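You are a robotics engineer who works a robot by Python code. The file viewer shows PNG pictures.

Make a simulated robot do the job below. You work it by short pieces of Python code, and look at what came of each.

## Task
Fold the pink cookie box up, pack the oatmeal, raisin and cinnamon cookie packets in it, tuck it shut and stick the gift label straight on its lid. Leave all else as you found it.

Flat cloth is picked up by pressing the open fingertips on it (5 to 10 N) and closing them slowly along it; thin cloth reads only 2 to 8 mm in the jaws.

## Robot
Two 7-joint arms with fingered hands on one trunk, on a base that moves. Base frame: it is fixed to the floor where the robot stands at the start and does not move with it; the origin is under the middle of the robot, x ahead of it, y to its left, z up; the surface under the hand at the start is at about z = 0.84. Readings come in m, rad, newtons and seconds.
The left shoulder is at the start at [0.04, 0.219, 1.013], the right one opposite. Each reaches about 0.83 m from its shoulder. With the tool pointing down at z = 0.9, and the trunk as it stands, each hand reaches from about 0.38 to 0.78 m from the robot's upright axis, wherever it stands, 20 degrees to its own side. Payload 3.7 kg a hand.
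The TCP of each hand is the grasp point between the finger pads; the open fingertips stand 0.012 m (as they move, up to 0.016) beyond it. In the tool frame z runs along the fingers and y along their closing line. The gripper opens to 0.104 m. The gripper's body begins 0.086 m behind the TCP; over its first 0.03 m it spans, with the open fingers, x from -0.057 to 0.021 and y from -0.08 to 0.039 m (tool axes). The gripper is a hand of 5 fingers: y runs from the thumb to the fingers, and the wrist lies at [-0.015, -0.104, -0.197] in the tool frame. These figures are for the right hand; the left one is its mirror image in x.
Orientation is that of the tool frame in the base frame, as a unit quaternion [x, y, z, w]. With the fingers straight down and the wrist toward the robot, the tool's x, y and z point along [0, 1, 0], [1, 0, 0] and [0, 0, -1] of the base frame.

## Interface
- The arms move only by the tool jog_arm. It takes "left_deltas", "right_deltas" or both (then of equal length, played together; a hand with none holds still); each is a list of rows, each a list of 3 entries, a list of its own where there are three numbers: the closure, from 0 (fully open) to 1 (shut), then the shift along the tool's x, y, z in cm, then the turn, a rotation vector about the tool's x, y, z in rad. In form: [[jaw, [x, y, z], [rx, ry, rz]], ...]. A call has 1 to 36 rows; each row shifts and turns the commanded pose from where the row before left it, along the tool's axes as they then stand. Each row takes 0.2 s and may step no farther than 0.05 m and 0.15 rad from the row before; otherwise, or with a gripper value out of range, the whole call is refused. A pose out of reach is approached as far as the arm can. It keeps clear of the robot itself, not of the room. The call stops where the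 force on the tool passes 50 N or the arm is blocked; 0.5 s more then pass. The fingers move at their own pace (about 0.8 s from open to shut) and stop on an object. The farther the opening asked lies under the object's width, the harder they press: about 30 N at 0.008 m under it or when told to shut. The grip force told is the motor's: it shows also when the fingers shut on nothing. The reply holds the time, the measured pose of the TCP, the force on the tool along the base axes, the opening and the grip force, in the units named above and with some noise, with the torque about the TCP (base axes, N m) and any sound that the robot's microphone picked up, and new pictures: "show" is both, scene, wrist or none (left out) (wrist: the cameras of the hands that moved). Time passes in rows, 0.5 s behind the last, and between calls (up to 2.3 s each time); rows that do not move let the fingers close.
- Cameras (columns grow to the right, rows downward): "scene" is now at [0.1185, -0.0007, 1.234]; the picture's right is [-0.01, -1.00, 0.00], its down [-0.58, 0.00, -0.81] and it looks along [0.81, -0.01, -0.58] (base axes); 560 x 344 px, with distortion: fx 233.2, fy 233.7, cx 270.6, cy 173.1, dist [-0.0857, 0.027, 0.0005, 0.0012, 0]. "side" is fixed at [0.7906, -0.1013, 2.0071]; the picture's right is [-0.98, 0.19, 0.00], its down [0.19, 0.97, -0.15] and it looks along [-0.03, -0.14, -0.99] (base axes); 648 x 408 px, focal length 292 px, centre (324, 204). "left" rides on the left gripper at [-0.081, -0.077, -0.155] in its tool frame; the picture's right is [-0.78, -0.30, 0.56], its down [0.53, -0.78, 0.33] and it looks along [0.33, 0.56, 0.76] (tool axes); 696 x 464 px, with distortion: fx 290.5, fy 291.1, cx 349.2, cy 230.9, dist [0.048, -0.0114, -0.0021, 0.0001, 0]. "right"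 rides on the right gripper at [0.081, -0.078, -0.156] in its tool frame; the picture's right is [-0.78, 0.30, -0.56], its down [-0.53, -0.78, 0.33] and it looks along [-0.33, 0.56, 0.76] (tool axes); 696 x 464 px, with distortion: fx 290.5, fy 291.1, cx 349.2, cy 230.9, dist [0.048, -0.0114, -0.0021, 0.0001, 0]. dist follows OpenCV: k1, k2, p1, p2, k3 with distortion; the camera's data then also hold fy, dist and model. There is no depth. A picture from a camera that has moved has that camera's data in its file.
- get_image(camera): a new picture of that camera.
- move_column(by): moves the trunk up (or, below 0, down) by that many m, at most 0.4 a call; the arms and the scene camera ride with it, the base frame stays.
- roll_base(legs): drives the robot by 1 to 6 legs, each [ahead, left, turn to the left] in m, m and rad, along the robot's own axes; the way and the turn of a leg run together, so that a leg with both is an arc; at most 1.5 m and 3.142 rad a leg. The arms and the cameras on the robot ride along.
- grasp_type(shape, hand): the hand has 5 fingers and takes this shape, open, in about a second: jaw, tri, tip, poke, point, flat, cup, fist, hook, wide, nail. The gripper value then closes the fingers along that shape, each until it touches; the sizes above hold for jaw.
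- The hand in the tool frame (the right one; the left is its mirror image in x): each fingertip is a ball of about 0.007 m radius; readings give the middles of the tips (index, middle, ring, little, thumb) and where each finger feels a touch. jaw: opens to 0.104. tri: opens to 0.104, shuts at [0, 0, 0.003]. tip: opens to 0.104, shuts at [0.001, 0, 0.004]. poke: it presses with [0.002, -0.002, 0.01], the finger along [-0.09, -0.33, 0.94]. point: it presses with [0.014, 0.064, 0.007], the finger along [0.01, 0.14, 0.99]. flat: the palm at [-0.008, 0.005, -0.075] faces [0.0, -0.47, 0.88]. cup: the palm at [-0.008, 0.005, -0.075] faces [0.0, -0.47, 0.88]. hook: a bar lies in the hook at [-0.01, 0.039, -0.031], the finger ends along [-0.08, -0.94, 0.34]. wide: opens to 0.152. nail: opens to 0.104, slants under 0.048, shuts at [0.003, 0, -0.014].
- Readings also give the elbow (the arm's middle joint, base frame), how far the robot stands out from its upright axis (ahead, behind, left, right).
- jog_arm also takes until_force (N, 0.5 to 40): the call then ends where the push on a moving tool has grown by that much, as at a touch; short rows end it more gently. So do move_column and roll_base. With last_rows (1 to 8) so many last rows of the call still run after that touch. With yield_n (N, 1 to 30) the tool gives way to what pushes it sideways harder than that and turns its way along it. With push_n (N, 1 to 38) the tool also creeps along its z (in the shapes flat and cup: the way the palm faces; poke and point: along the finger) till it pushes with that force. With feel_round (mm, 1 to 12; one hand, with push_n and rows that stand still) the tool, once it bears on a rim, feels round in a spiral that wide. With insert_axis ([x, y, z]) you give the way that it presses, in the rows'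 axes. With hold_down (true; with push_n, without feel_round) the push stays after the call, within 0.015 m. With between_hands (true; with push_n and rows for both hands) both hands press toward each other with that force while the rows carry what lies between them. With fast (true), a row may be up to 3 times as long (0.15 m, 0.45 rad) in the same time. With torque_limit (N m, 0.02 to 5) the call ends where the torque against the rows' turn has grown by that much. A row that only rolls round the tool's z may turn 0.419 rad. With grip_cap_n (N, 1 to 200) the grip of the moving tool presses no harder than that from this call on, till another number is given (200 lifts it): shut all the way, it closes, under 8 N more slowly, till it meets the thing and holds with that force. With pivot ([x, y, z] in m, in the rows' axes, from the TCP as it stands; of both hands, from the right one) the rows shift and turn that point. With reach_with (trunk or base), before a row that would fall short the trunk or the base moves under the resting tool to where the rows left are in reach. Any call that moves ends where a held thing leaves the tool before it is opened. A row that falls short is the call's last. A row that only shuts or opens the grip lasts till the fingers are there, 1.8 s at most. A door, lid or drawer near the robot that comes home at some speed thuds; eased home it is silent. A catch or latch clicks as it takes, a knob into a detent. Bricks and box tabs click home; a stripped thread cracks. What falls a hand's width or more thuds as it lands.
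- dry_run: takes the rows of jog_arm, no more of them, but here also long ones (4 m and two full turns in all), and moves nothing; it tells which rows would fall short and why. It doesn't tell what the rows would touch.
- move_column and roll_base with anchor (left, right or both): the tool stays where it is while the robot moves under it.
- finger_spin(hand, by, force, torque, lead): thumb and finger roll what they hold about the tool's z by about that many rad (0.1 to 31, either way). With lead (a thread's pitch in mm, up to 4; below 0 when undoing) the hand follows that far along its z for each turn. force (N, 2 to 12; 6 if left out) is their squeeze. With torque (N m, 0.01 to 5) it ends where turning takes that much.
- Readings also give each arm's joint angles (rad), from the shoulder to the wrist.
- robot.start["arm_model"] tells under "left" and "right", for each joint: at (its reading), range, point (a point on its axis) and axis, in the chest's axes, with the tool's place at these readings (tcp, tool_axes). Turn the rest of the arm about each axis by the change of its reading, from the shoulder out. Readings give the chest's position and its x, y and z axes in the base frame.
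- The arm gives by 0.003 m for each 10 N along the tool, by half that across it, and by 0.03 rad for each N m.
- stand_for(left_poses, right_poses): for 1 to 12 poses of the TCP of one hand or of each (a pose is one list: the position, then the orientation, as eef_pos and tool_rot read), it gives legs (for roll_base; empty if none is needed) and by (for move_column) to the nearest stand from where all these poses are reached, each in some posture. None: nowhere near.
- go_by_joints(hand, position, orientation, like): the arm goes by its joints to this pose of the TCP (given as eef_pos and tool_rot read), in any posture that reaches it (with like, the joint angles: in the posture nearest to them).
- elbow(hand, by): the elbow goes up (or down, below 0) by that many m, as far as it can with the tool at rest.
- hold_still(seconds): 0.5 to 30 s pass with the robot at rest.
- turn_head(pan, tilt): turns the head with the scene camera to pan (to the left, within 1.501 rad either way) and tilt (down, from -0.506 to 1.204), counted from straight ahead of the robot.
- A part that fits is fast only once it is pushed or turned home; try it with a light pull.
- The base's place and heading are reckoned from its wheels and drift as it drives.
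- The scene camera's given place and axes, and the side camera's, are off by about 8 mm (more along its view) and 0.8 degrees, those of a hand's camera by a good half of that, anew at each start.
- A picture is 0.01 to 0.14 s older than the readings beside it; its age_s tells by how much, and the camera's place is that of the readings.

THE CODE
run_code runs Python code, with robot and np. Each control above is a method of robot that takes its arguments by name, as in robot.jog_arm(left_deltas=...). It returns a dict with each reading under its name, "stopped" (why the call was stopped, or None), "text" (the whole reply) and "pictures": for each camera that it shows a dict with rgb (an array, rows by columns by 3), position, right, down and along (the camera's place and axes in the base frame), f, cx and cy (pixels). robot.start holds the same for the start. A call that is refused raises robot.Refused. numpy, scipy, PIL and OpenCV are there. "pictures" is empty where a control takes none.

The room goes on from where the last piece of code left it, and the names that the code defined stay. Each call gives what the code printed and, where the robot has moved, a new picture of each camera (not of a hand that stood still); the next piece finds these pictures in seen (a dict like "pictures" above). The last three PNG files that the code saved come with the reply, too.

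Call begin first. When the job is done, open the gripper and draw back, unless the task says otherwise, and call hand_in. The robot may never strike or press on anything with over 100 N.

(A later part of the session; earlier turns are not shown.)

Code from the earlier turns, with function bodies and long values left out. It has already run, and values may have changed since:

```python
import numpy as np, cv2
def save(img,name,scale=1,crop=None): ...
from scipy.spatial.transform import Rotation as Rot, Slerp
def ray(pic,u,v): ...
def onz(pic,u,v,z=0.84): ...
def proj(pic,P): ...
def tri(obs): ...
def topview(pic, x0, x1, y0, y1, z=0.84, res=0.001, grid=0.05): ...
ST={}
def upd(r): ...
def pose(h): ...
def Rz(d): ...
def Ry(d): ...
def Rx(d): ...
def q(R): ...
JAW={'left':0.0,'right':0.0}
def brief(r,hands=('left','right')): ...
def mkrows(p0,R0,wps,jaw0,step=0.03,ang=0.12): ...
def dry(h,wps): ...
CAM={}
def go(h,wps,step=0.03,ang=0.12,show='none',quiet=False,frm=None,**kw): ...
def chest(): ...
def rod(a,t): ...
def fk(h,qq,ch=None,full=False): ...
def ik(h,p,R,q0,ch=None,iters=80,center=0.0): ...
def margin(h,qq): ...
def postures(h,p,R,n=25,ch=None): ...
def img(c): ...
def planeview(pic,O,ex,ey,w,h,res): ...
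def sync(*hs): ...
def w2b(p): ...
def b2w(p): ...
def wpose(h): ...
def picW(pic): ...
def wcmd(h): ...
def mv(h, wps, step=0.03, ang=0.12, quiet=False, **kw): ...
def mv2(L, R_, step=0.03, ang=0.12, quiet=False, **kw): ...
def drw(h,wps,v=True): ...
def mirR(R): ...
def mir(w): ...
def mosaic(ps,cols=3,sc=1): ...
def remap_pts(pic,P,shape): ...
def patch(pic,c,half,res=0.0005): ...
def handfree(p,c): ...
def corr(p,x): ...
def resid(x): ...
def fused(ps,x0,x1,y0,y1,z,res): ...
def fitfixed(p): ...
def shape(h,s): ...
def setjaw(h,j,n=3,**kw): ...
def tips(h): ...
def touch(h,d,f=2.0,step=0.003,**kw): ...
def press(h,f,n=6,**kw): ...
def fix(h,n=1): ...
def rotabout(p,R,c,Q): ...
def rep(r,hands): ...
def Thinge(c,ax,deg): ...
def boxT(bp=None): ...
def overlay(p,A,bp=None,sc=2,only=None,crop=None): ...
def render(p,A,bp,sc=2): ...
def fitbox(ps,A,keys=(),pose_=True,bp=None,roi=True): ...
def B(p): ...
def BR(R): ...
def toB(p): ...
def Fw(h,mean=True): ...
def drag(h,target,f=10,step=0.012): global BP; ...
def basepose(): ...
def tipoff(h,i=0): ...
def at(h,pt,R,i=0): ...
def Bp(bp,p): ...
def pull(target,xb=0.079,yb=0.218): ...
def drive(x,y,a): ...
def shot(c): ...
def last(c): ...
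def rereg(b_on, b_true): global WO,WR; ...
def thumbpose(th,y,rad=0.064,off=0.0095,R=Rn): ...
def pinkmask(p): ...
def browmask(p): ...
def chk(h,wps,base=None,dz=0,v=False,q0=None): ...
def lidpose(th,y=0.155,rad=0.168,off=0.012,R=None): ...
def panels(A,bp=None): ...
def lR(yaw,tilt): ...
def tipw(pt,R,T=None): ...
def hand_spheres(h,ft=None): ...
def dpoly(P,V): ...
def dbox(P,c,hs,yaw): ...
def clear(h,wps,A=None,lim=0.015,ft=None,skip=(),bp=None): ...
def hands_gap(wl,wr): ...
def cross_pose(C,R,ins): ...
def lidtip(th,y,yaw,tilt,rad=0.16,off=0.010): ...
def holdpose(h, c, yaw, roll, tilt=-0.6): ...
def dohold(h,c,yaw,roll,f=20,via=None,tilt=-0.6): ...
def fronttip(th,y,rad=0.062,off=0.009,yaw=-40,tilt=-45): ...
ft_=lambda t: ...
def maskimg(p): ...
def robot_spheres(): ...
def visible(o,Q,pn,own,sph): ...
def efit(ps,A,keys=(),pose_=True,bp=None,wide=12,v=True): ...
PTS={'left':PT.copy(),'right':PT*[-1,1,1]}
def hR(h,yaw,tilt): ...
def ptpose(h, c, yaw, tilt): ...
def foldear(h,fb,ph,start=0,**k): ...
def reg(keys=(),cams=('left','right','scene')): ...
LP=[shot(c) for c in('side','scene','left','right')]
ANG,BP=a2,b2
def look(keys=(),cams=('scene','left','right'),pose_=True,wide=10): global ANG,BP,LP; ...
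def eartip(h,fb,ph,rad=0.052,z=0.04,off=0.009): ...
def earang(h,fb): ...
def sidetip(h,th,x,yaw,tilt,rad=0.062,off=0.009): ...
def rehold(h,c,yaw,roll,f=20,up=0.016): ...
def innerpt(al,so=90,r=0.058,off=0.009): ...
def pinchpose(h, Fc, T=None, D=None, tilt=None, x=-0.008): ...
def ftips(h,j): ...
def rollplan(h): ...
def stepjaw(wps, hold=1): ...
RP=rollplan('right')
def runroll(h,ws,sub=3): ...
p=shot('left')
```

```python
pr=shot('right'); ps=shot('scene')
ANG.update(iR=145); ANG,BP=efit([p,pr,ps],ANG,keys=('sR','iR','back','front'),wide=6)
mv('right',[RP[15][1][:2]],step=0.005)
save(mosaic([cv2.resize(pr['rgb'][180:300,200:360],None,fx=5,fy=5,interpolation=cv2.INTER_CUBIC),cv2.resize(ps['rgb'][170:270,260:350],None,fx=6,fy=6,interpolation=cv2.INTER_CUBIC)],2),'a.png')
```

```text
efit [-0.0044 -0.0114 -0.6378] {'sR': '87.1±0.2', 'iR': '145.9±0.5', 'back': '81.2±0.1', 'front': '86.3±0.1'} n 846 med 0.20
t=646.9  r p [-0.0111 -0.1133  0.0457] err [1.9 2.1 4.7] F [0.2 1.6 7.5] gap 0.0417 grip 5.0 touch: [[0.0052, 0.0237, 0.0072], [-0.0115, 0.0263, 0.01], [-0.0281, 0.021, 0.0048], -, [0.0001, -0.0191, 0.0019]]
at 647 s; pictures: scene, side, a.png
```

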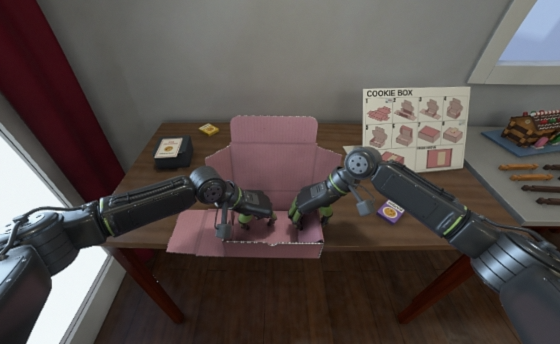

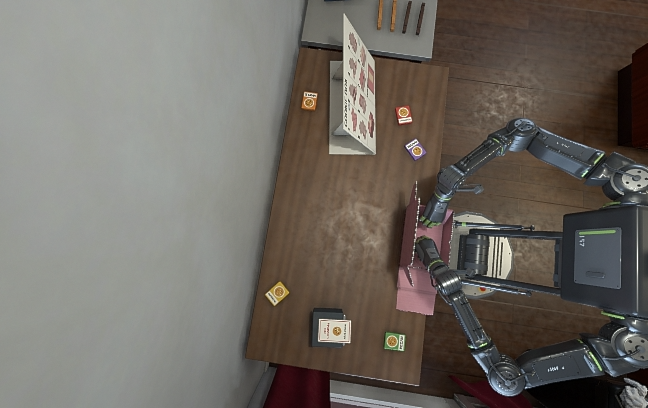

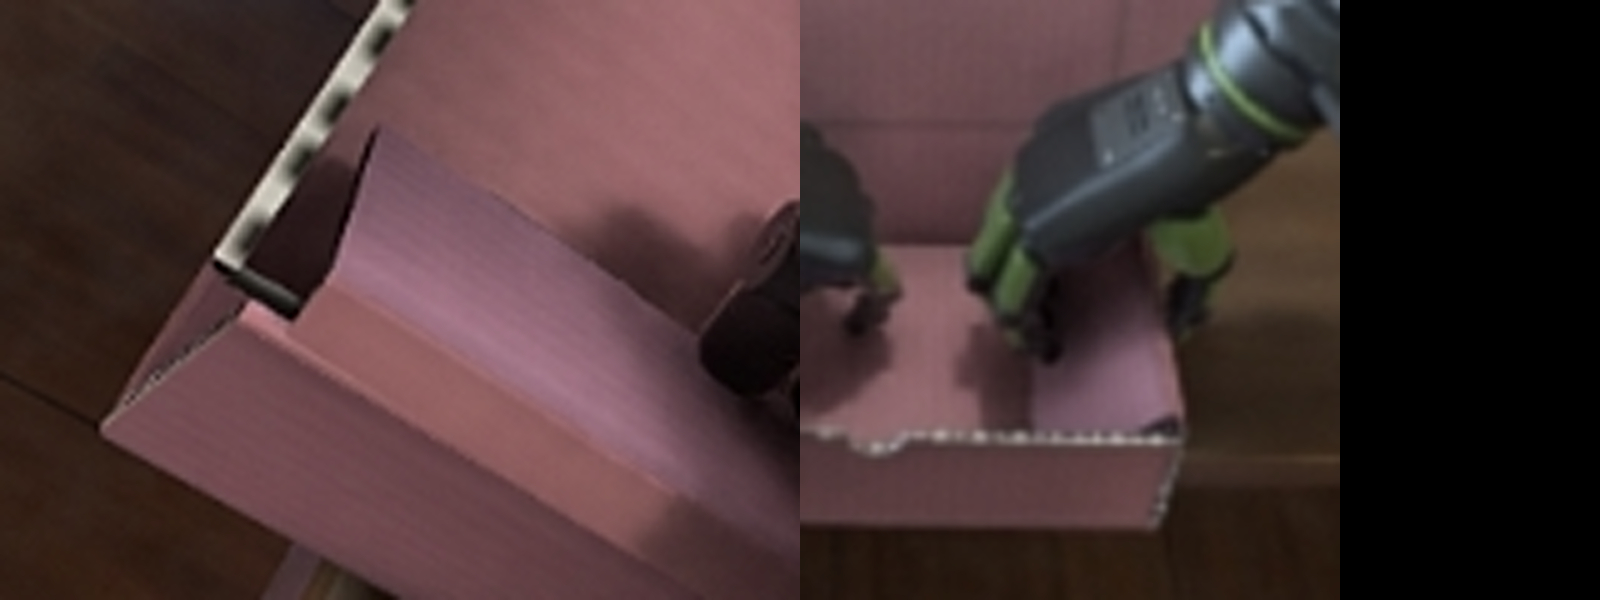

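```python
runroll('right',[w for _,w in RP[14:9:-1]])
p,R=wcmd('right'); mv('right',[(p+[0,-0.025,0.025],R),(p+[-0.01,-0.07,0.07],R)],step=0.015)
ANG.update(sR=70,iR=90); look(('sR','iR','back','front','eBR','eFR'),wide=16)
save(mosaic([overlay(LP[1],ANG,sc=3,crop=(190,0,450,200)),cv2.resize(LP[1]['rgb'][0:200,190:450],None,fx=3,fy=3,interpolation=cv2.INTER_CUBIC)],2),'a.png')
```

```text
t=648.1  r p [-0.0127 -0.1095  0.0518] err [0.2 1.1 1.8] F [-0.6 -0.8  0. ] Fm [-0.2 -0.6  0.1] gap 0.0473 touch: [[0.0061, 0.0258, 0.0077], [-0.0142, 0.0278, 0.0098], -, -, [0.0008, -0.0246, 0.0019]]
t=649.6  r p [-0.0116 -0.1074  0.0619] err [1.2 0.1 1.8] F [-0.6 -1.1  0. ] Fm [-0.2 -0.1  0.5] gap 0.0547 grip 5.7 touch: [[0.0062, 0.0294, 0.0093], -, -, -, [0.0004, -0.0293, 0.0043]]
t=651.2  r p [-0.0116 -0.1069  0.0729] err [ 1.3 -0.5  3.6] F [-0.4 -0.4 -0.2] Fm [-0.3 -0.3  0.2] gap 0.0606 touch: [-, [-0.0124, 0.0374, 0.0119], -, -, [-0.0001, -0.0331, 0.0033]]
t=652.7  r p [-0.0114 -0.107   0.0795] err [1.4 0.3 0.8] F [-0.3  0.1 -0.6] Fm [-0.1 -1.2 -0.7] gap 0.0656 touch: [-, -, -, -, [0.0005, -0.035, 0.0056]]
t=654.0  r p [-0.0095 -0.1108  0.0888] err [ 3.4 -0.3  1.7] F [ 0.5 -0.5 -0.5] Fm [-0.2 -0.5 -0.6] gap 0.0656 touch: [-, -, -, -, [-0.0002, -0.0358, 0.0068]]
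t=656.1  r p [-0.0205 -0.1821  0.159 ] err [ 2.4 -1.7  1.9] F [ 0.1  0.8 -0.4] gap 0.0663
efit [-0.0041 -0.0117 -0.4856] {'sR': '66.9±0.2', 'iR': '106.4±0.2', 'back': '81.7±0.1', 'front': '84.9±0.1', 'eBR': '93.5±0.5', 'eFR': '99.7±1.2'} n 1118 med 0.27
at 656 s; pictures: scene, right, side, a.png
```

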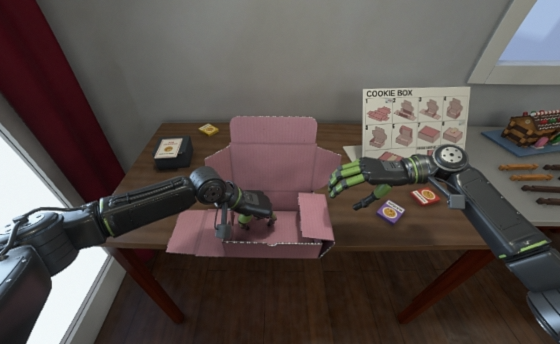

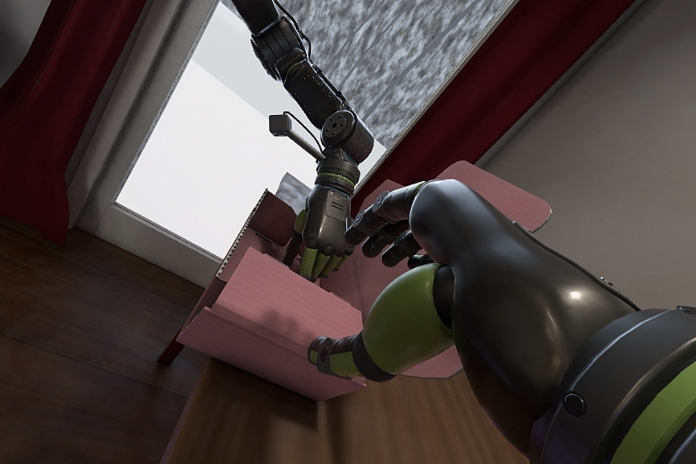

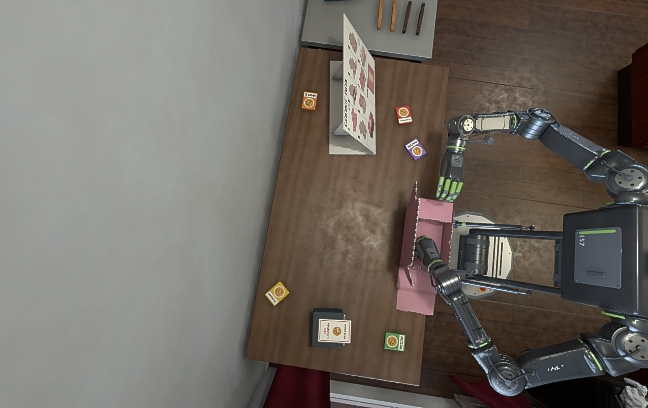

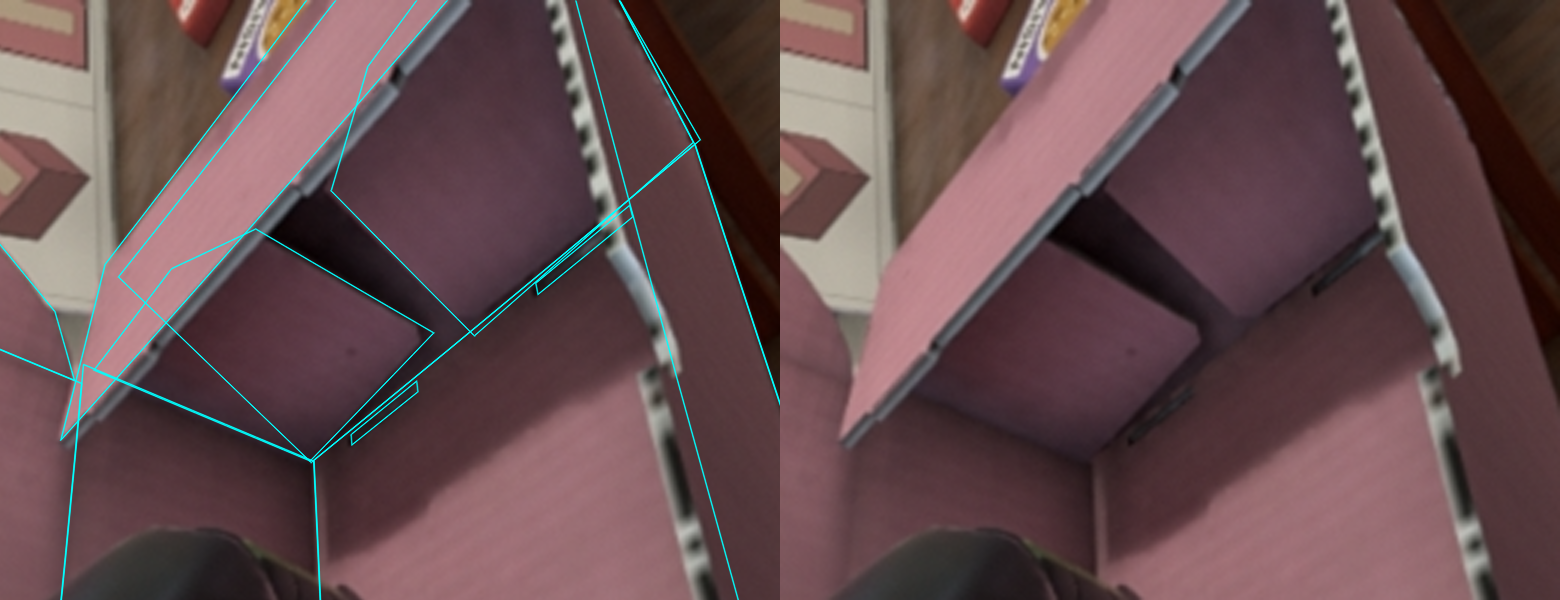

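```python
ANG.update(eFR=94)
sync('right'); mv('right',[(B((0.0,-0.30,0.17)),BR(hR('right',-75,-25)))],quiet=True); shape('right','point'); upd(robot.hold_still(seconds=1.0)); PTS['right']=np.array(ST['right_fingertips'][0]); print(PTS['right'])
def lidtip2(h,th,y,yaw,tilt,rad=0.15,off=0.011):
    t=np.radians(th); return ptpose(h,(0.0765+rad*np.cos(t)+off*np.sin(t),y,0.001+rad*np.sin(t)-off*np.cos(t)),yaw,tilt)
h='right'
pre=[ptpose(h,(0.07,0.22,0.16),-72,-20),lidtip2(h,74,0.205,-74,-20),lidtip2(h,74,0.14,-76,-20)]
arc=[lidtip2(h,t,0.135,-80,-20) for t in(82,88,94)]
clear(h,pre); clear(h,arc[-1:],A=dict(ANG,back=91,lid=3)); clear('left',[wpose('left')],A=dict(ANG,back=92,lid=8),skip=('table','base'),lim=0.03)
if drw(h,pre+arc):
    mv(h,pre,quiet=True,step=0.02); fix(h); mv(h,arc+[arc[-1]+(None,3)],step=0.005)
    ANG.update(back=91,lid=3); look(('back','lid','dR'))
    mv(h,[lidtip2(h,74,0.14,-76,-20)],step=0.006,quiet=True)
    ANG.update(back=86,lid=1); look(('back','lid','dR'))
```

```text
[0.0135 0.0619 0.0005]
r clear: dR 7mm thumb@2
r clear: dR -6mm thumb@0
l clear: back 13mm little@0, lid 7mm palm@0, eFL 18mm thumb@0, eBL 20mm thumb@0, dL 10mm wrist@0
right every row is in reach
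t=666.7  r p [ 0.0717 -0.2068  0.131 ] err [-2.8  0.4  0.3] F [ 1.7 -0.4 -1. ] Fm [ 2.  -0.4 -0.8] gap 0.0961 touch: [-, -, -, -, [0.024, 0.0275, -0.026]]
efit [-0.0036 -0.0117 -0.6634] {'back': '91.1±0.2', 'lid': '5.3±0.3', 'dR': '7.9±0.4'} n 1276 med 0.31
efit [-0.0026 -0.0114 -0.735 ] {'back': '91.9±0.2', 'lid': '-0.4±0.3', 'dR': '1.7±0.4'} n 1185 med 0.35
at 669 s; pictures: scene, right, side
```

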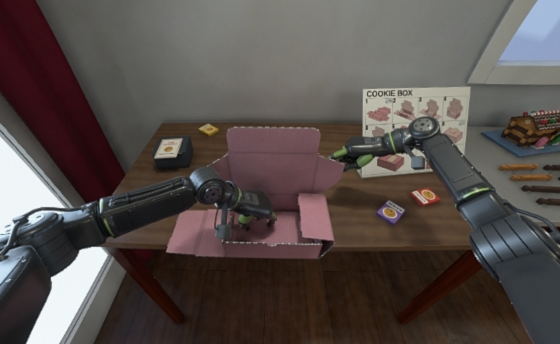

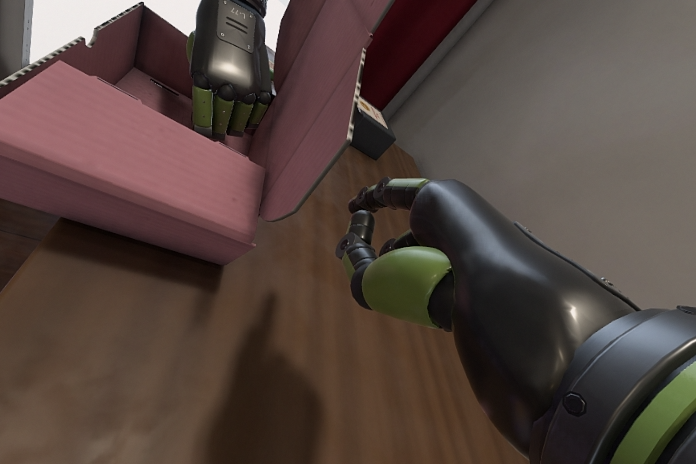

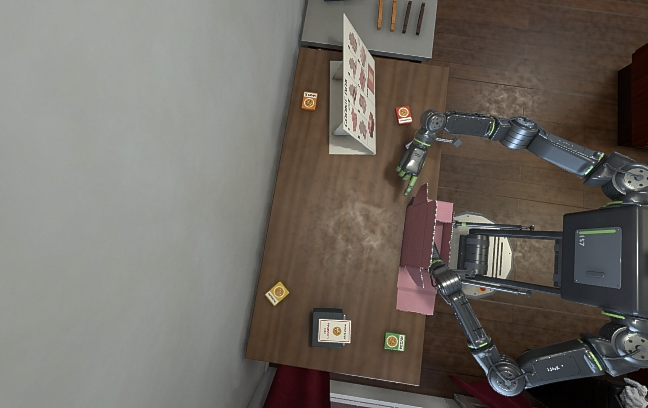

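```python
ANG.update(back=91,lid=0,dR=1)
def fronttip2(h,th,y,rad=0.06,off=0.009,yaw=-55,tilt=-25):
    t=np.radians(th); return ptpose(h,(-0.0765-rad*np.cos(t)-off*np.sin(t),y,0.001+rad*np.sin(t)-off*np.cos(t)),yaw,tilt)
pre=[lidtip2(h,76,0.215,-74,-20),ptpose(h,(0.0,0.24,0.14),-65,-20),ptpose(h,(-0.105,0.19,0.08),-55,-25),fronttip2(h,68,0.10),fronttip2(h,72,0.07)]
arc=[fronttip2(h,t,0.07) for t in(84,92.5)]
clear(h,pre); clear(h,arc[-1:],A=dict(ANG,front=92)); print(hands_gap(arc[-1],wpose('left')))
if drw(h,pre+arc):
    mv(h,pre,quiet=True,step=0.02); fix(h); mv(h,arc+[arc[-1]+(None,3)],step=0.004)
    mv(h,[fronttip2(h,70,0.075),ptpose(h,(-0.11,0.17,0.085),-58,-25),ptpose(h,(-0.03,0.22,0.16),-80,-25)],step=0.015,quiet=True)
    ANG.update(front=90); look(('front','back','sR','iR'),wide=7)
```

```text
r clear: front 11mm ring@4, eFR 11mm ring@4, sR 9mm little@4, iR 8mm little@4
r clear: front -0mm index@0, eFR 6mm middle@0, sR 5mm ring@0, iR -6mm ring@0
93mm index/palm
right every row is in reach
t=677.2  r p [-0.1089 -0.1353  0.0345] err [-0.6 -1.5 -1.1] F [-3.7 -1.   0.4] Fm [-4.6 -1.1  0.7] gap 0.0001 touch: [[0.0107, 0.0679, 0.0057], -, [-0.036, 0.0211, -0.0387], -, -]
efit [-0.0033 -0.0122 -0.4372] {'front': '90.2±0.1', 'back': '92.1±0.1', 'sR': '65.7±0.2', 'iR': '106.5±0.3'} n 1159 med 0.22
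at 682 s; pictures: scene, right, side
```

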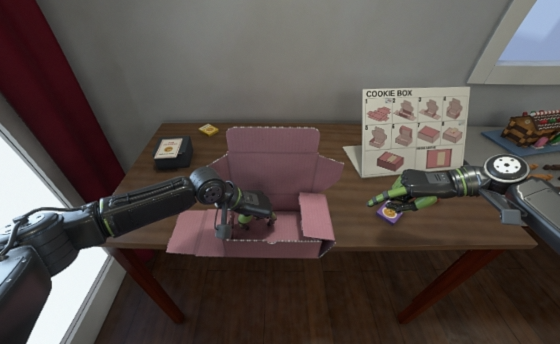

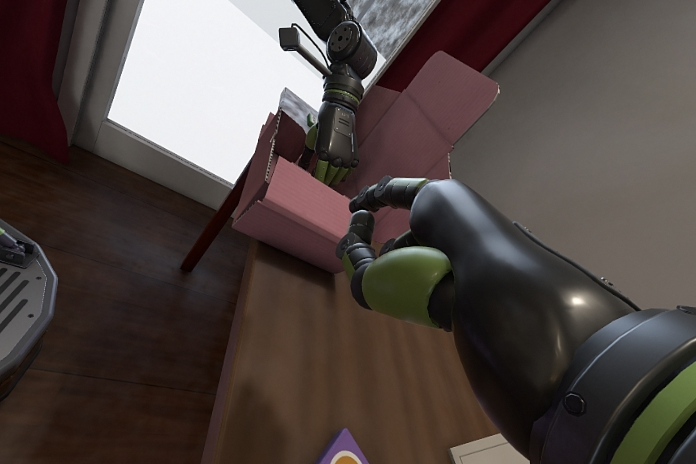

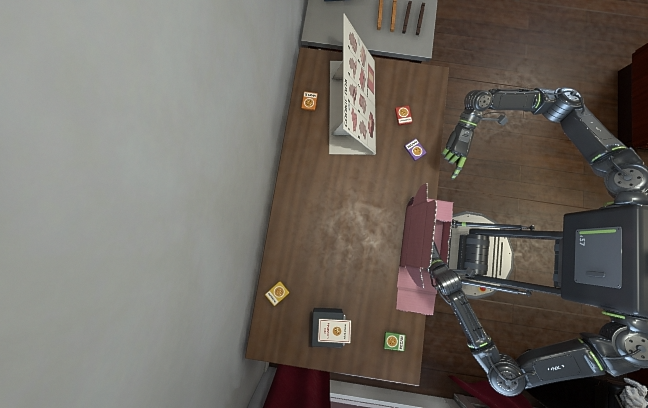

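```python
def thumbpt(so,r=0.058,off=0.0095):
    a=np.radians(so); return r*np.array([-np.cos(a),np.sin(a)])+off*np.array([-np.sin(a),-np.cos(a)])+[0,0.001]
def regrab(h,al0,x=-0.013):
    P=[((so,al0),pinchpose(h,innerpt(al0,so,off=o),T=thumbpt(so,0.056),x=x)) for so,o in((52,0.022),(66,0.015),(78,0.012),(89,0.01))]
    P+=[((90,al),pinchpose(h,innerpt(al),T=(u,zT),x=x)) for al,u,zT in((120,-0.0095,0.052),(135,-0.0095,0.046),(146,-0.0095,0.042),(156,-0.0095,0.038),(166,-0.0095,0.033),(178,-0.0095,0.027))]
    return P
RP=regrab('right',106); print([round(w[2],2) for _,w in RP])
for (so,al),w in RP[::2]: clear('right',[w],A=dict(ANG,sR=max(so,66),iR=al),ft=ftips('right',w[2]),lim=0.015)
shape('right','jaw'); setjaw('right',RP[0][1][2],5)
w0=RP[0][1]; sync('right'); mv('right',[(w0[0]+[0,-0.03,0.03],w0[1]),w0[:2]],step=0.015,quiet=True); fix('right')
def runroll(h,ws,sub=3,flim=9):
    for w in ws:
        p0,R0=wcmd(h); sl=Slerp([0,1],Rot.from_matrix([R0,w[1]])); j=w[2] if abs(w[2]-JAW[h])>0.035 else JAW[h]
        n=max(sub,int(np.ceil(Rot.from_matrix(R0.T@w[1]).magnitude()/0.08)))
        wp=[(p0+(w[0]-p0)*t,sl(t).as_matrix(),(j if t>0.4 else JAW[h]),1) for t in np.linspace(0,1,n+1)[1:]]
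        r=mv(h,wp+[(w[0],w[1],j,2)])
        if r['stopped'] or np.linalg.norm(Fw(h))>flim: break
    return r
r=runroll('right',[w for _,w in RP[1:]])
p=shot('left'); save(p,'a.png',3,(230,0,480,200))
```

```text
[0.34, 0.38, 0.4, 0.41, 0.46, 0.53, 0.6, 0.68, 0.76, 0.88]
r clear: raisin 12mm wrist@0, sR 15mm thumb@0
r clear: sR 1mm thumb@0, iR 1mm middle@0
r clear: eFR 6mm thumb@0, eBR 13mm thumb@0, sR 1mm thumb@0, iR -1mm middle@0
r clear: eFR 6mm thumb@0, eBR 13mm thumb@0, sR 1mm thumb@0, iR -1mm middle@0
r clear: eFR 6mm thumb@0, eBR 14mm thumb@0, sR 1mm thumb@0, iR -1mm middle@0
t=689.2  r p [-0.0187 -0.1334  0.0768] err [-1.5  1.2 -0.7] F [-0.2  0.9 -0.3] Fm [-0.2  0.2  0.1] gap 0.0640
t=690.5  r p [-0.016  -0.1179  0.0744] err [ 1.1  0.7 -0.9] F [-0.2 -1.2 -0.4] Fm [-0.  -0.3 -0.1] gap 0.0653 touch: [-, -, -, -, [-0.0003, -0.0342, 0.0053]]
t=691.6  r p [-0.0154 -0.1031  0.0704] err [ 1.6  1.8 -0.4] F [-1.1 -1.7 -0.8] Fm [ 0.  -1.3 -0.9] gap 0.0645 touch: [-, -, -, -, [0.0001, -0.0344, 0.0051]]
t=693.1  r p [-0.0156 -0.1068  0.06  ] err [ 1.4 -1.9 -0.1] F [ 0.2 -4.   1.5] Fm [-0.6 -4.1  2.5] gap 0.0484 grip 2.4 touch: [-, [-0.0128, 0.0286, 0.0111], -, -, [0.0002, -0.0269, 0.0024]]
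t=694.6  r p [-0.017  -0.1076  0.0516] err [0.  0.4 1.6] F [ 1.2 -2.3  0.7] Fm [ 0.2 -2.   2.1] gap 0.0493 grip 2.5 touch: [[0.006, 0.0268, 0.0076], -, -, -, [-0.001, -0.0258, 0.0032]]
t=696.1  r p [-0.0165 -0.1114  0.0446] err [0.6 0.1 1.1] F [-1.8 -1.9  2.3] Fm [-0.8 -6.   4.5] gap 0.0358 grip 1.9 touch: [-, -, [-0.0277, 0.0146, 0.0032], -, [-0.0005, -0.0193, 0.002]]
t=697.7  r p [-0.0169 -0.1141  0.0391] err [0.2 1.1 1.1] F [ 0.6 -0.9  1.1] Fm [ 0.9 -2.1  2.4] gap 0.0310 grip 1.5 touch: [[0.006, 0.0157, 0.0065], -, [-0.0278, 0.0138, 0.0029], -, [0.0002, -0.0154, 0.0005]]
t=699.3  r p [-0.0161 -0.1199  0.034 ] err [ 1.1 -0.3  1.2] F [-0.2 -1.3  2.4] Fm [-0.6 -5.3  2.7] gap 0.0214 grip 2.1 touch: [[0.0061, 0.0112, 0.0047], -, -, -, [0.0003, -0.0094, 0.0012]]
t=700.9  r p [-0.0179 -0.1253  0.0293] err [-0.7  0.1  1.6] F [-0.4 -2.3  4.1] Fm [-0.1 -2.6  4.5] gap 0.0153 grip 8.9 touch: [[0.0064, 0.0058, 0.0031], [-0.0107, 0.0052, 0.0037], -, -, [-0.0006, -0.0023, 0.0002]]
at 701 s; pictures: scene, right, side, a.png
```

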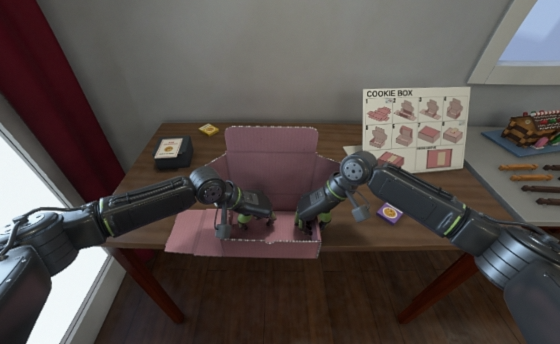

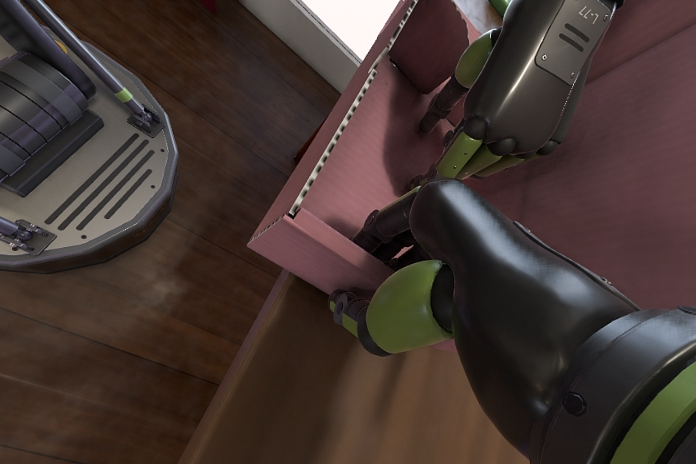

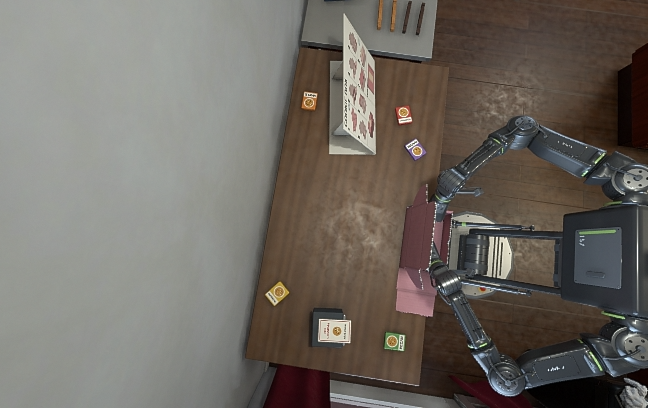

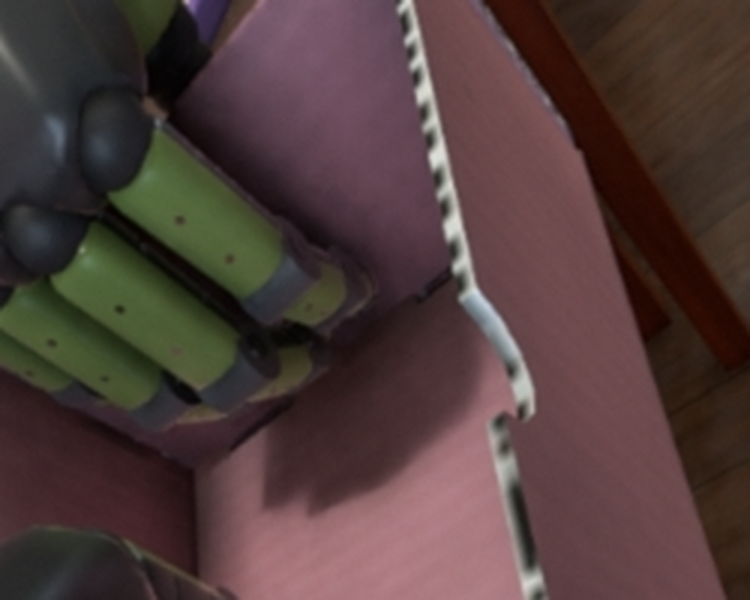

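```python
print(r['text'][-900:])
r=setjaw('right',1.0,4); print(r['text'])
p=shot('left'); save(p,'a.png',4,(270,60,420,180))
```

```text
1]
right_contact_force: [-1.1, -2.1, 4.1]
right_mean force: [-0.93, -2.46, 4.48]
right_moment: [0.0, 0.0, -0.05]
right_finger_gap: 0.0153
right_gripper_force: 8.9
right_shape: jaw
right_fingertips: [[0.0061, 0.0115, 0.0029], [-0.0112, 0.0119, 0.0023], [-0.0282, 0.0131, -0.0002], [-0.0436, 0.012, -0.0115], [0.0003, -0.0093, 0.0012]]
right_touch: [[0.0064, 0.0058, 0.0031], [-0.0107, 0.0052, 0.0037], -, -, [-0.0006, -0.0023, 0.0002]]
right_joint angles: [1.082, 0.607, -1.19, 1.529, 1.496, -1.278, -0.77]
right_elbow: [0.0782, -0.3445, 1.073]
right joints allow a turn about the tool's z of: [2.094, -2.269]
trunk travel left (down, up): [-0.429, 0.043]
robot x, y, heading: [-0.0598, 0.112, -0.337]
stands out: [0.56, 0.324, 0.447, 0.462]
chest position: [-0.0611, 0.1087, 1.191]
chest axes: [[0.9438, -0.3306, -0.0002], [0.3306, 0.9438, 0.0004], [0.0, -0.0005, 1.0]]
head pan, tilt: [0.002, 0.723]
clock: 702.1
left_eef_pos: [0.4312, -0.0153, 0.8545]
left_tool_rot: [0.997, -0.042, 0.072, 0.006]
left_contact_force: [0.1, 0.3, 20.3]
left_mean force: [-0.15, 0.59, 19.8]
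left_still pressing with: 20
left_moment: [0.19, -0.02, 0.04]
left_finger_gap: 0.0508
left_gripper_force: 0.3
left_shape: tip
left_fingertips: [[0.0005, 0.0308, 0.0033], [0.0088, -0.0039, -0.0489], [0.0248, -0.0079, -0.0571], [0.0356, -0.0085, -0.0638], [0.0029, -0.0355, 0.0028]]
left_touch: [[-0.0035, 0.0343, 0.0113], -, -, -, [-0.0013, -0.0392, 0.0111]]
left_joint angles: [1.147, 0.583, -1.417, 1.593, 1.326, -0.836, -0.415]
left_elbow: [0.3415, 0.3706, 1.0804]
right_eef_pos: [0.3541, -0.1531, 0.8689]
right_tool_rot: [0.17, 0.982, -0.082, -0.012]
right_contact_force: [-1.0, -1.6, 3.4]
right_mean force: [-0.82, -1.09, 4.03]
right_moment: [0.06, 0.02, 0.06]
right_finger_gap: 0.0117
right_gripper_force: 30.1
right_shape: jaw
right_fingertips: [[0.0041, 0.0098, 0.0023], [-0.0099, 0.0112, 0.0021], [-0.0268, 0.0113, -0.0002], [-0.0413, 0.0112, -0.0123], [-0.0013, -0.0086, 0.0015]]
right_touch: [[0.0044, 0.006, 0.0031], [-0.0104, 0.0058, 0.0034], [-0.0277, 0.0061, 0.0011], -, [-0.0007, -0.003, -0.0001]]
right_joint angles: [1.082, 0.607, -1.192, 1.529, 1.496, -1.278, -0.773]
right_elbow: [0.0768, -0.3458, 1.0717]
right joints allow a turn about the tool's z of: [2.094, -2.269]
trunk travel left (down, up): [-0.429, 0.043]
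robot x, y, heading: [-0.0598, 0.1121, -0.337]
stands out: [0.56, 0.324, 0.447, 0.462]
chest position: [-0.0613, 0.1096, 1.1914]
chest axes: [[0.9437, -0.3307, -0.0002], [0.3307, 0.9437, 0.0004], [0.0, -0.0005, 1.0]]
head pan, tilt: [0.002, 0.723]
at 702 s; pictures: scene, right, side, a.png
```

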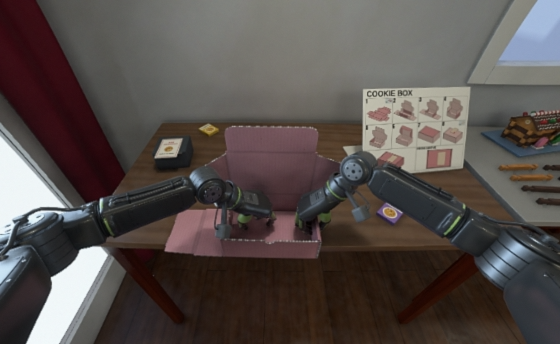

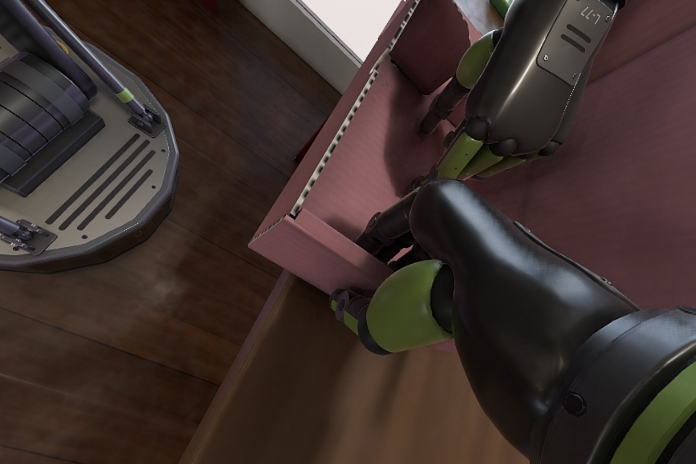

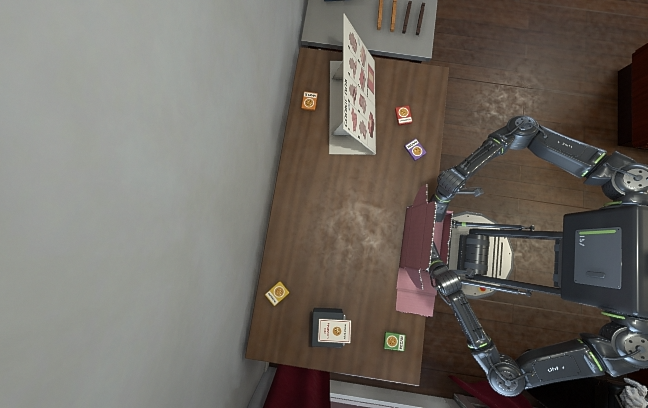

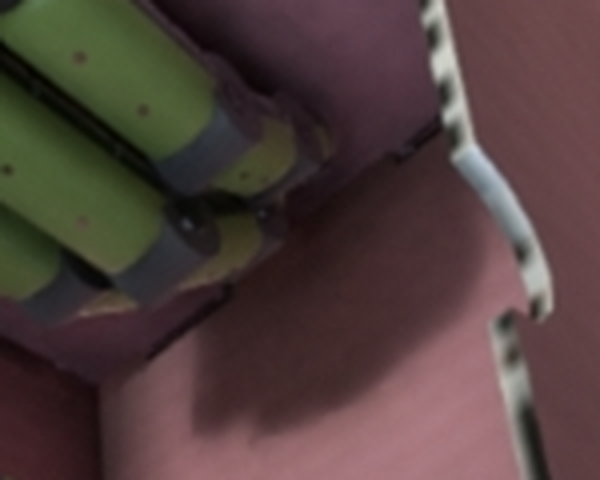

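```python
r=setjaw('right',0.68,5); rep(r,('right',))
r=setjaw('right',0.5,5); rep(r,('right',))
p=shot('left'); save(p,'a.png',4,(250,40,420,190))
```

```text
t=705.3  r p [-0.018  -0.1253  0.0292] err [-0.8  0.1  1.5] F [-0.3  1.3  0.1] Fm [0.2 0.8 0.1] gap 0.0340 touch: [[0.0052, 0.0176, 0.0062], -, -, -, -]
t=707.0  r p [-0.0182 -0.1255  0.0292] err [-1.  -0.1  1.5] F [ 0.8  0.7 -0.1] Fm [-0.1  0.7  0.5] gap 0.0529 touch: [-, [-0.0093, 0.028, 0.0073], -, -, -]
at 707 s; pictures: scene, right, side, a.png
```

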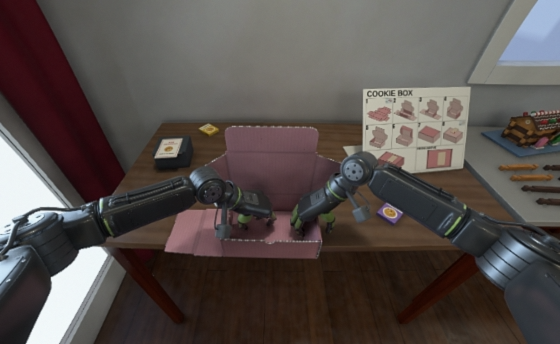

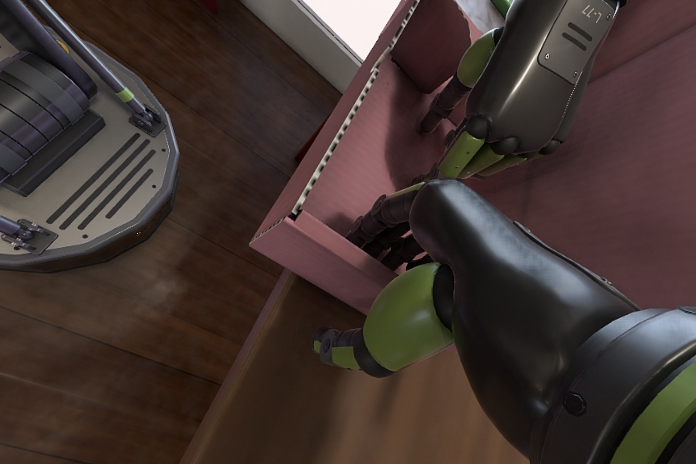

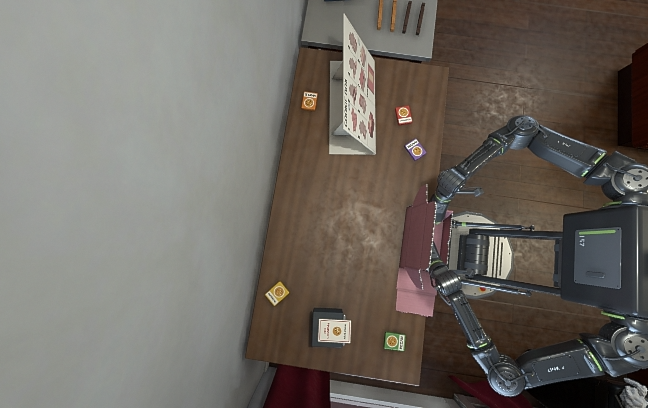

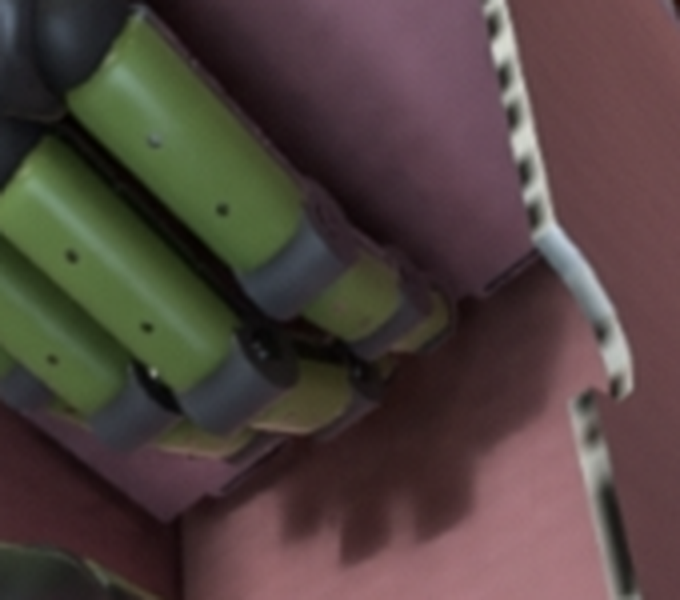

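```python
sync('right'); p,R=wcmd('right'); mv('right',[(p+[0,0.008,0.03],R),(p+[0,0.008,0.07],R),(p+[0,-0.03,0.10],BR(hR('right',-90,-25)))],step=0.015,quiet=True)
ANG.update(sR=85,iR=140); look(('sR','iR','back','front'),wide=14)
# front view of the roll's end with the right camera
Rv=BR(hR('right',-25,-42)); pv=B((-0.215,-0.125,0.125))-Rv@CAM['right'][0]
print(toB(pv),Rv@CAM['right'][1][:,2]); clear('right',[(pv,Rv)],lim=0.03); print(chk('right',[(pv,Rv)]))
save(LP[2],'a.png',4,(200,150,420,330))
```

```text
efit [-0.0043 -0.0068 -0.9467] {'sR': '80.9±0.2', 'iR': '141.6±0.3', 'back': '91.7±0.1', 'front': '90.3±0.1'} n 990 med 0.26
[-0.0352 -0.1304  0.0609] [ 0.9783  0.0726 -0.194 ]
r clear: front 19mm thumb@0, eFR 5mm index@0, eBR 19mm index@0, sR -6mm middle@0, iR -4mm index@0
0.33(j4)
at 710 s; pictures: scene, right, side, a.png
```

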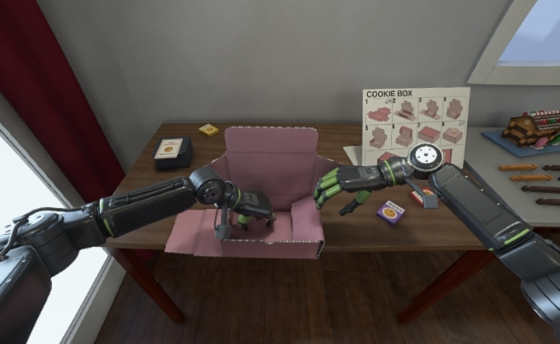

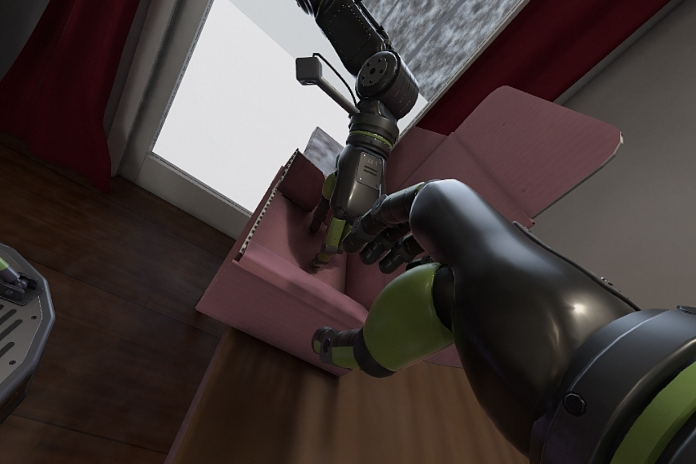

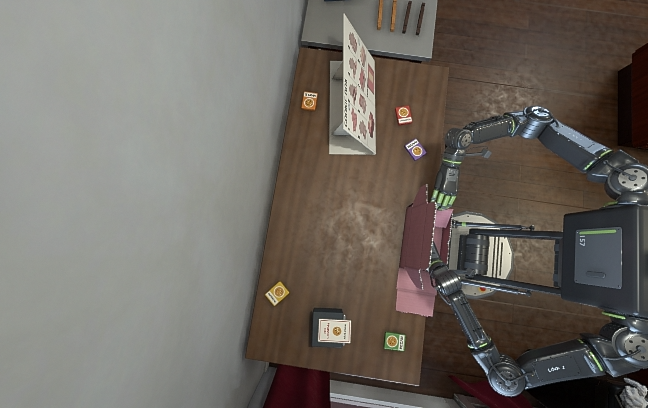

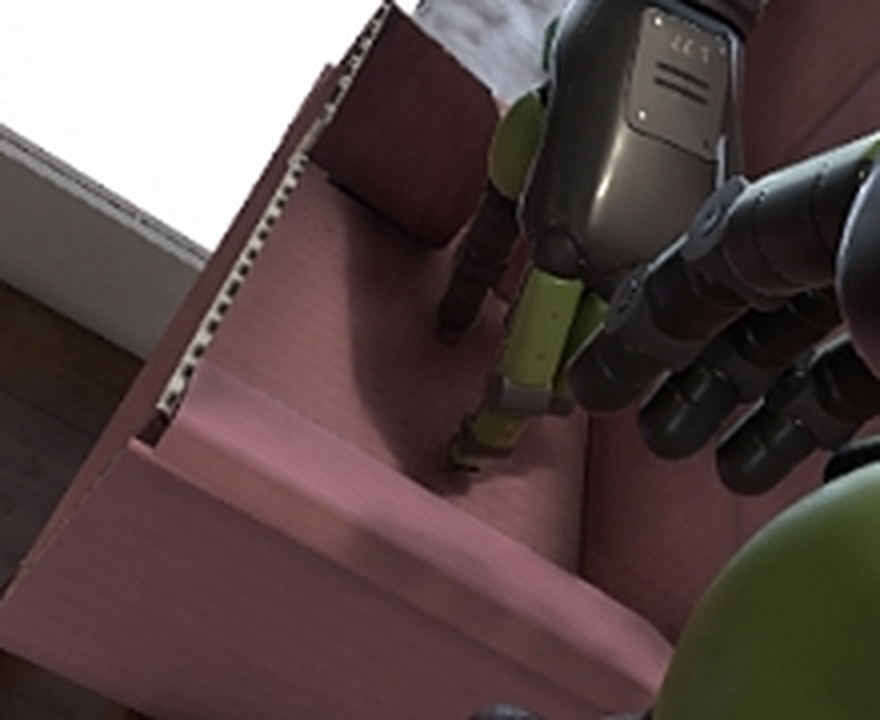

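```python
def cornerpose(h,du=0,dz=0,x=-0.012): return pinchpose(h,(0.0075+du,0.090+dz),T=(-0.0095+du,0.069+dz),x=x)
h='right'; w=cornerpose(h,-0.03,0.012); print(w[2]); 
clear(h,[w,cornerpose(h,0,0.008),cornerpose(h)],A=dict(ANG,sR=90,iR=145),ft=ftips(h,w[2]))
mv(h,[(w[0]+[0,-0.01,0.015],w[1])],quiet=True); setjaw(h,w[2],5); mv(h,[w[:2]],quiet=True); fix(h); print(toB(tips(h)))
mv(h,[cornerpose(h,-0.001,0.009)[:2]],step=0.006); fix(h); print(toB(tips(h))[[0,1,2,4]])
touch(h,(0,0,-0.014),3,step=0.002)
axd=lambda h:[float(a) for a in wcmd(h)[1].T@[0,0,-1.]]
r=press(h,10,insert_axis=axd(h),hold_down=True); print(toB(tips(h))[[0,1,2,4]])
save(mosaic([cv2.resize(shot('right')['rgb'][180:380,200:440],None,fx=3,fy=3,interpolation=cv2.INTER_CUBIC),cv2.resize(shot('left')['rgb'][0:200,190:430],None,fx=3,fy=3,interpolation=cv2.INTER_CUBIC)],2),'a.png')
```

```text
0.8844373829594944
r clear: eFR 7mm thumb@2, sR 1mm thumb@1, iR -2mm middle@2, eBR 15mm thumb@2
[[-0.015  -0.1433  0.0996]
 [ 0.0007 -0.1432  0.0994]
 [ 0.0168 -0.1459  0.1026]
 [ 0.0325 -0.1547  0.111 ]
 [-0.0109 -0.1617  0.0792]]
t=716.5  r p [-0.0176 -0.1313  0.0891] err [ 0.7 -2.3 -1.3] F [ 0.2 -0.8  0.6] gap 0.0114 touch: [-, -, -, -, [-0.0007, -0.0096, 0.0088]]
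[[-0.0179 -0.1113  0.0967]
 [-0.0022 -0.111   0.0967]
 [ 0.0139 -0.1136  0.1   ]
 [-0.013  -0.1305  0.0772]]
t=719.2 STOP: stopped in row 7 (right hand): the force on the tool changed by as much as was asked; the commanded pose now l  r p [-0.0185 -0.1295  0.0819] F [-0.6 -1.   0.7] gap 0.0117 touch: [[0.0056, 0.0071, 0.0051], [-0.0095, 0.0072, 0.0048], -, -, [-0.0003, -0.0107, 0.0094]]
t=720.7  r p [-0.0179 -0.1295  0.0779] F [ 0.  -1.   8.4] Fm [-0.4 -0.8  6.4] gap 0.0125 touch: [[0.0069, 0.0091, 0.0024], [-0.0106, 0.0092, 0.0037], [-0.0272, 0.0094, 0.0018], -, [0.0001, -0.009, 0.0074]]
[[-0.0179 -0.1113  0.0866]
 [-0.0011 -0.111   0.0856]
 [ 0.0152 -0.1141  0.0886]
 [-0.0112 -0.1284  0.0654]]
at 721 s; pictures: scene, right, side, a.png
```

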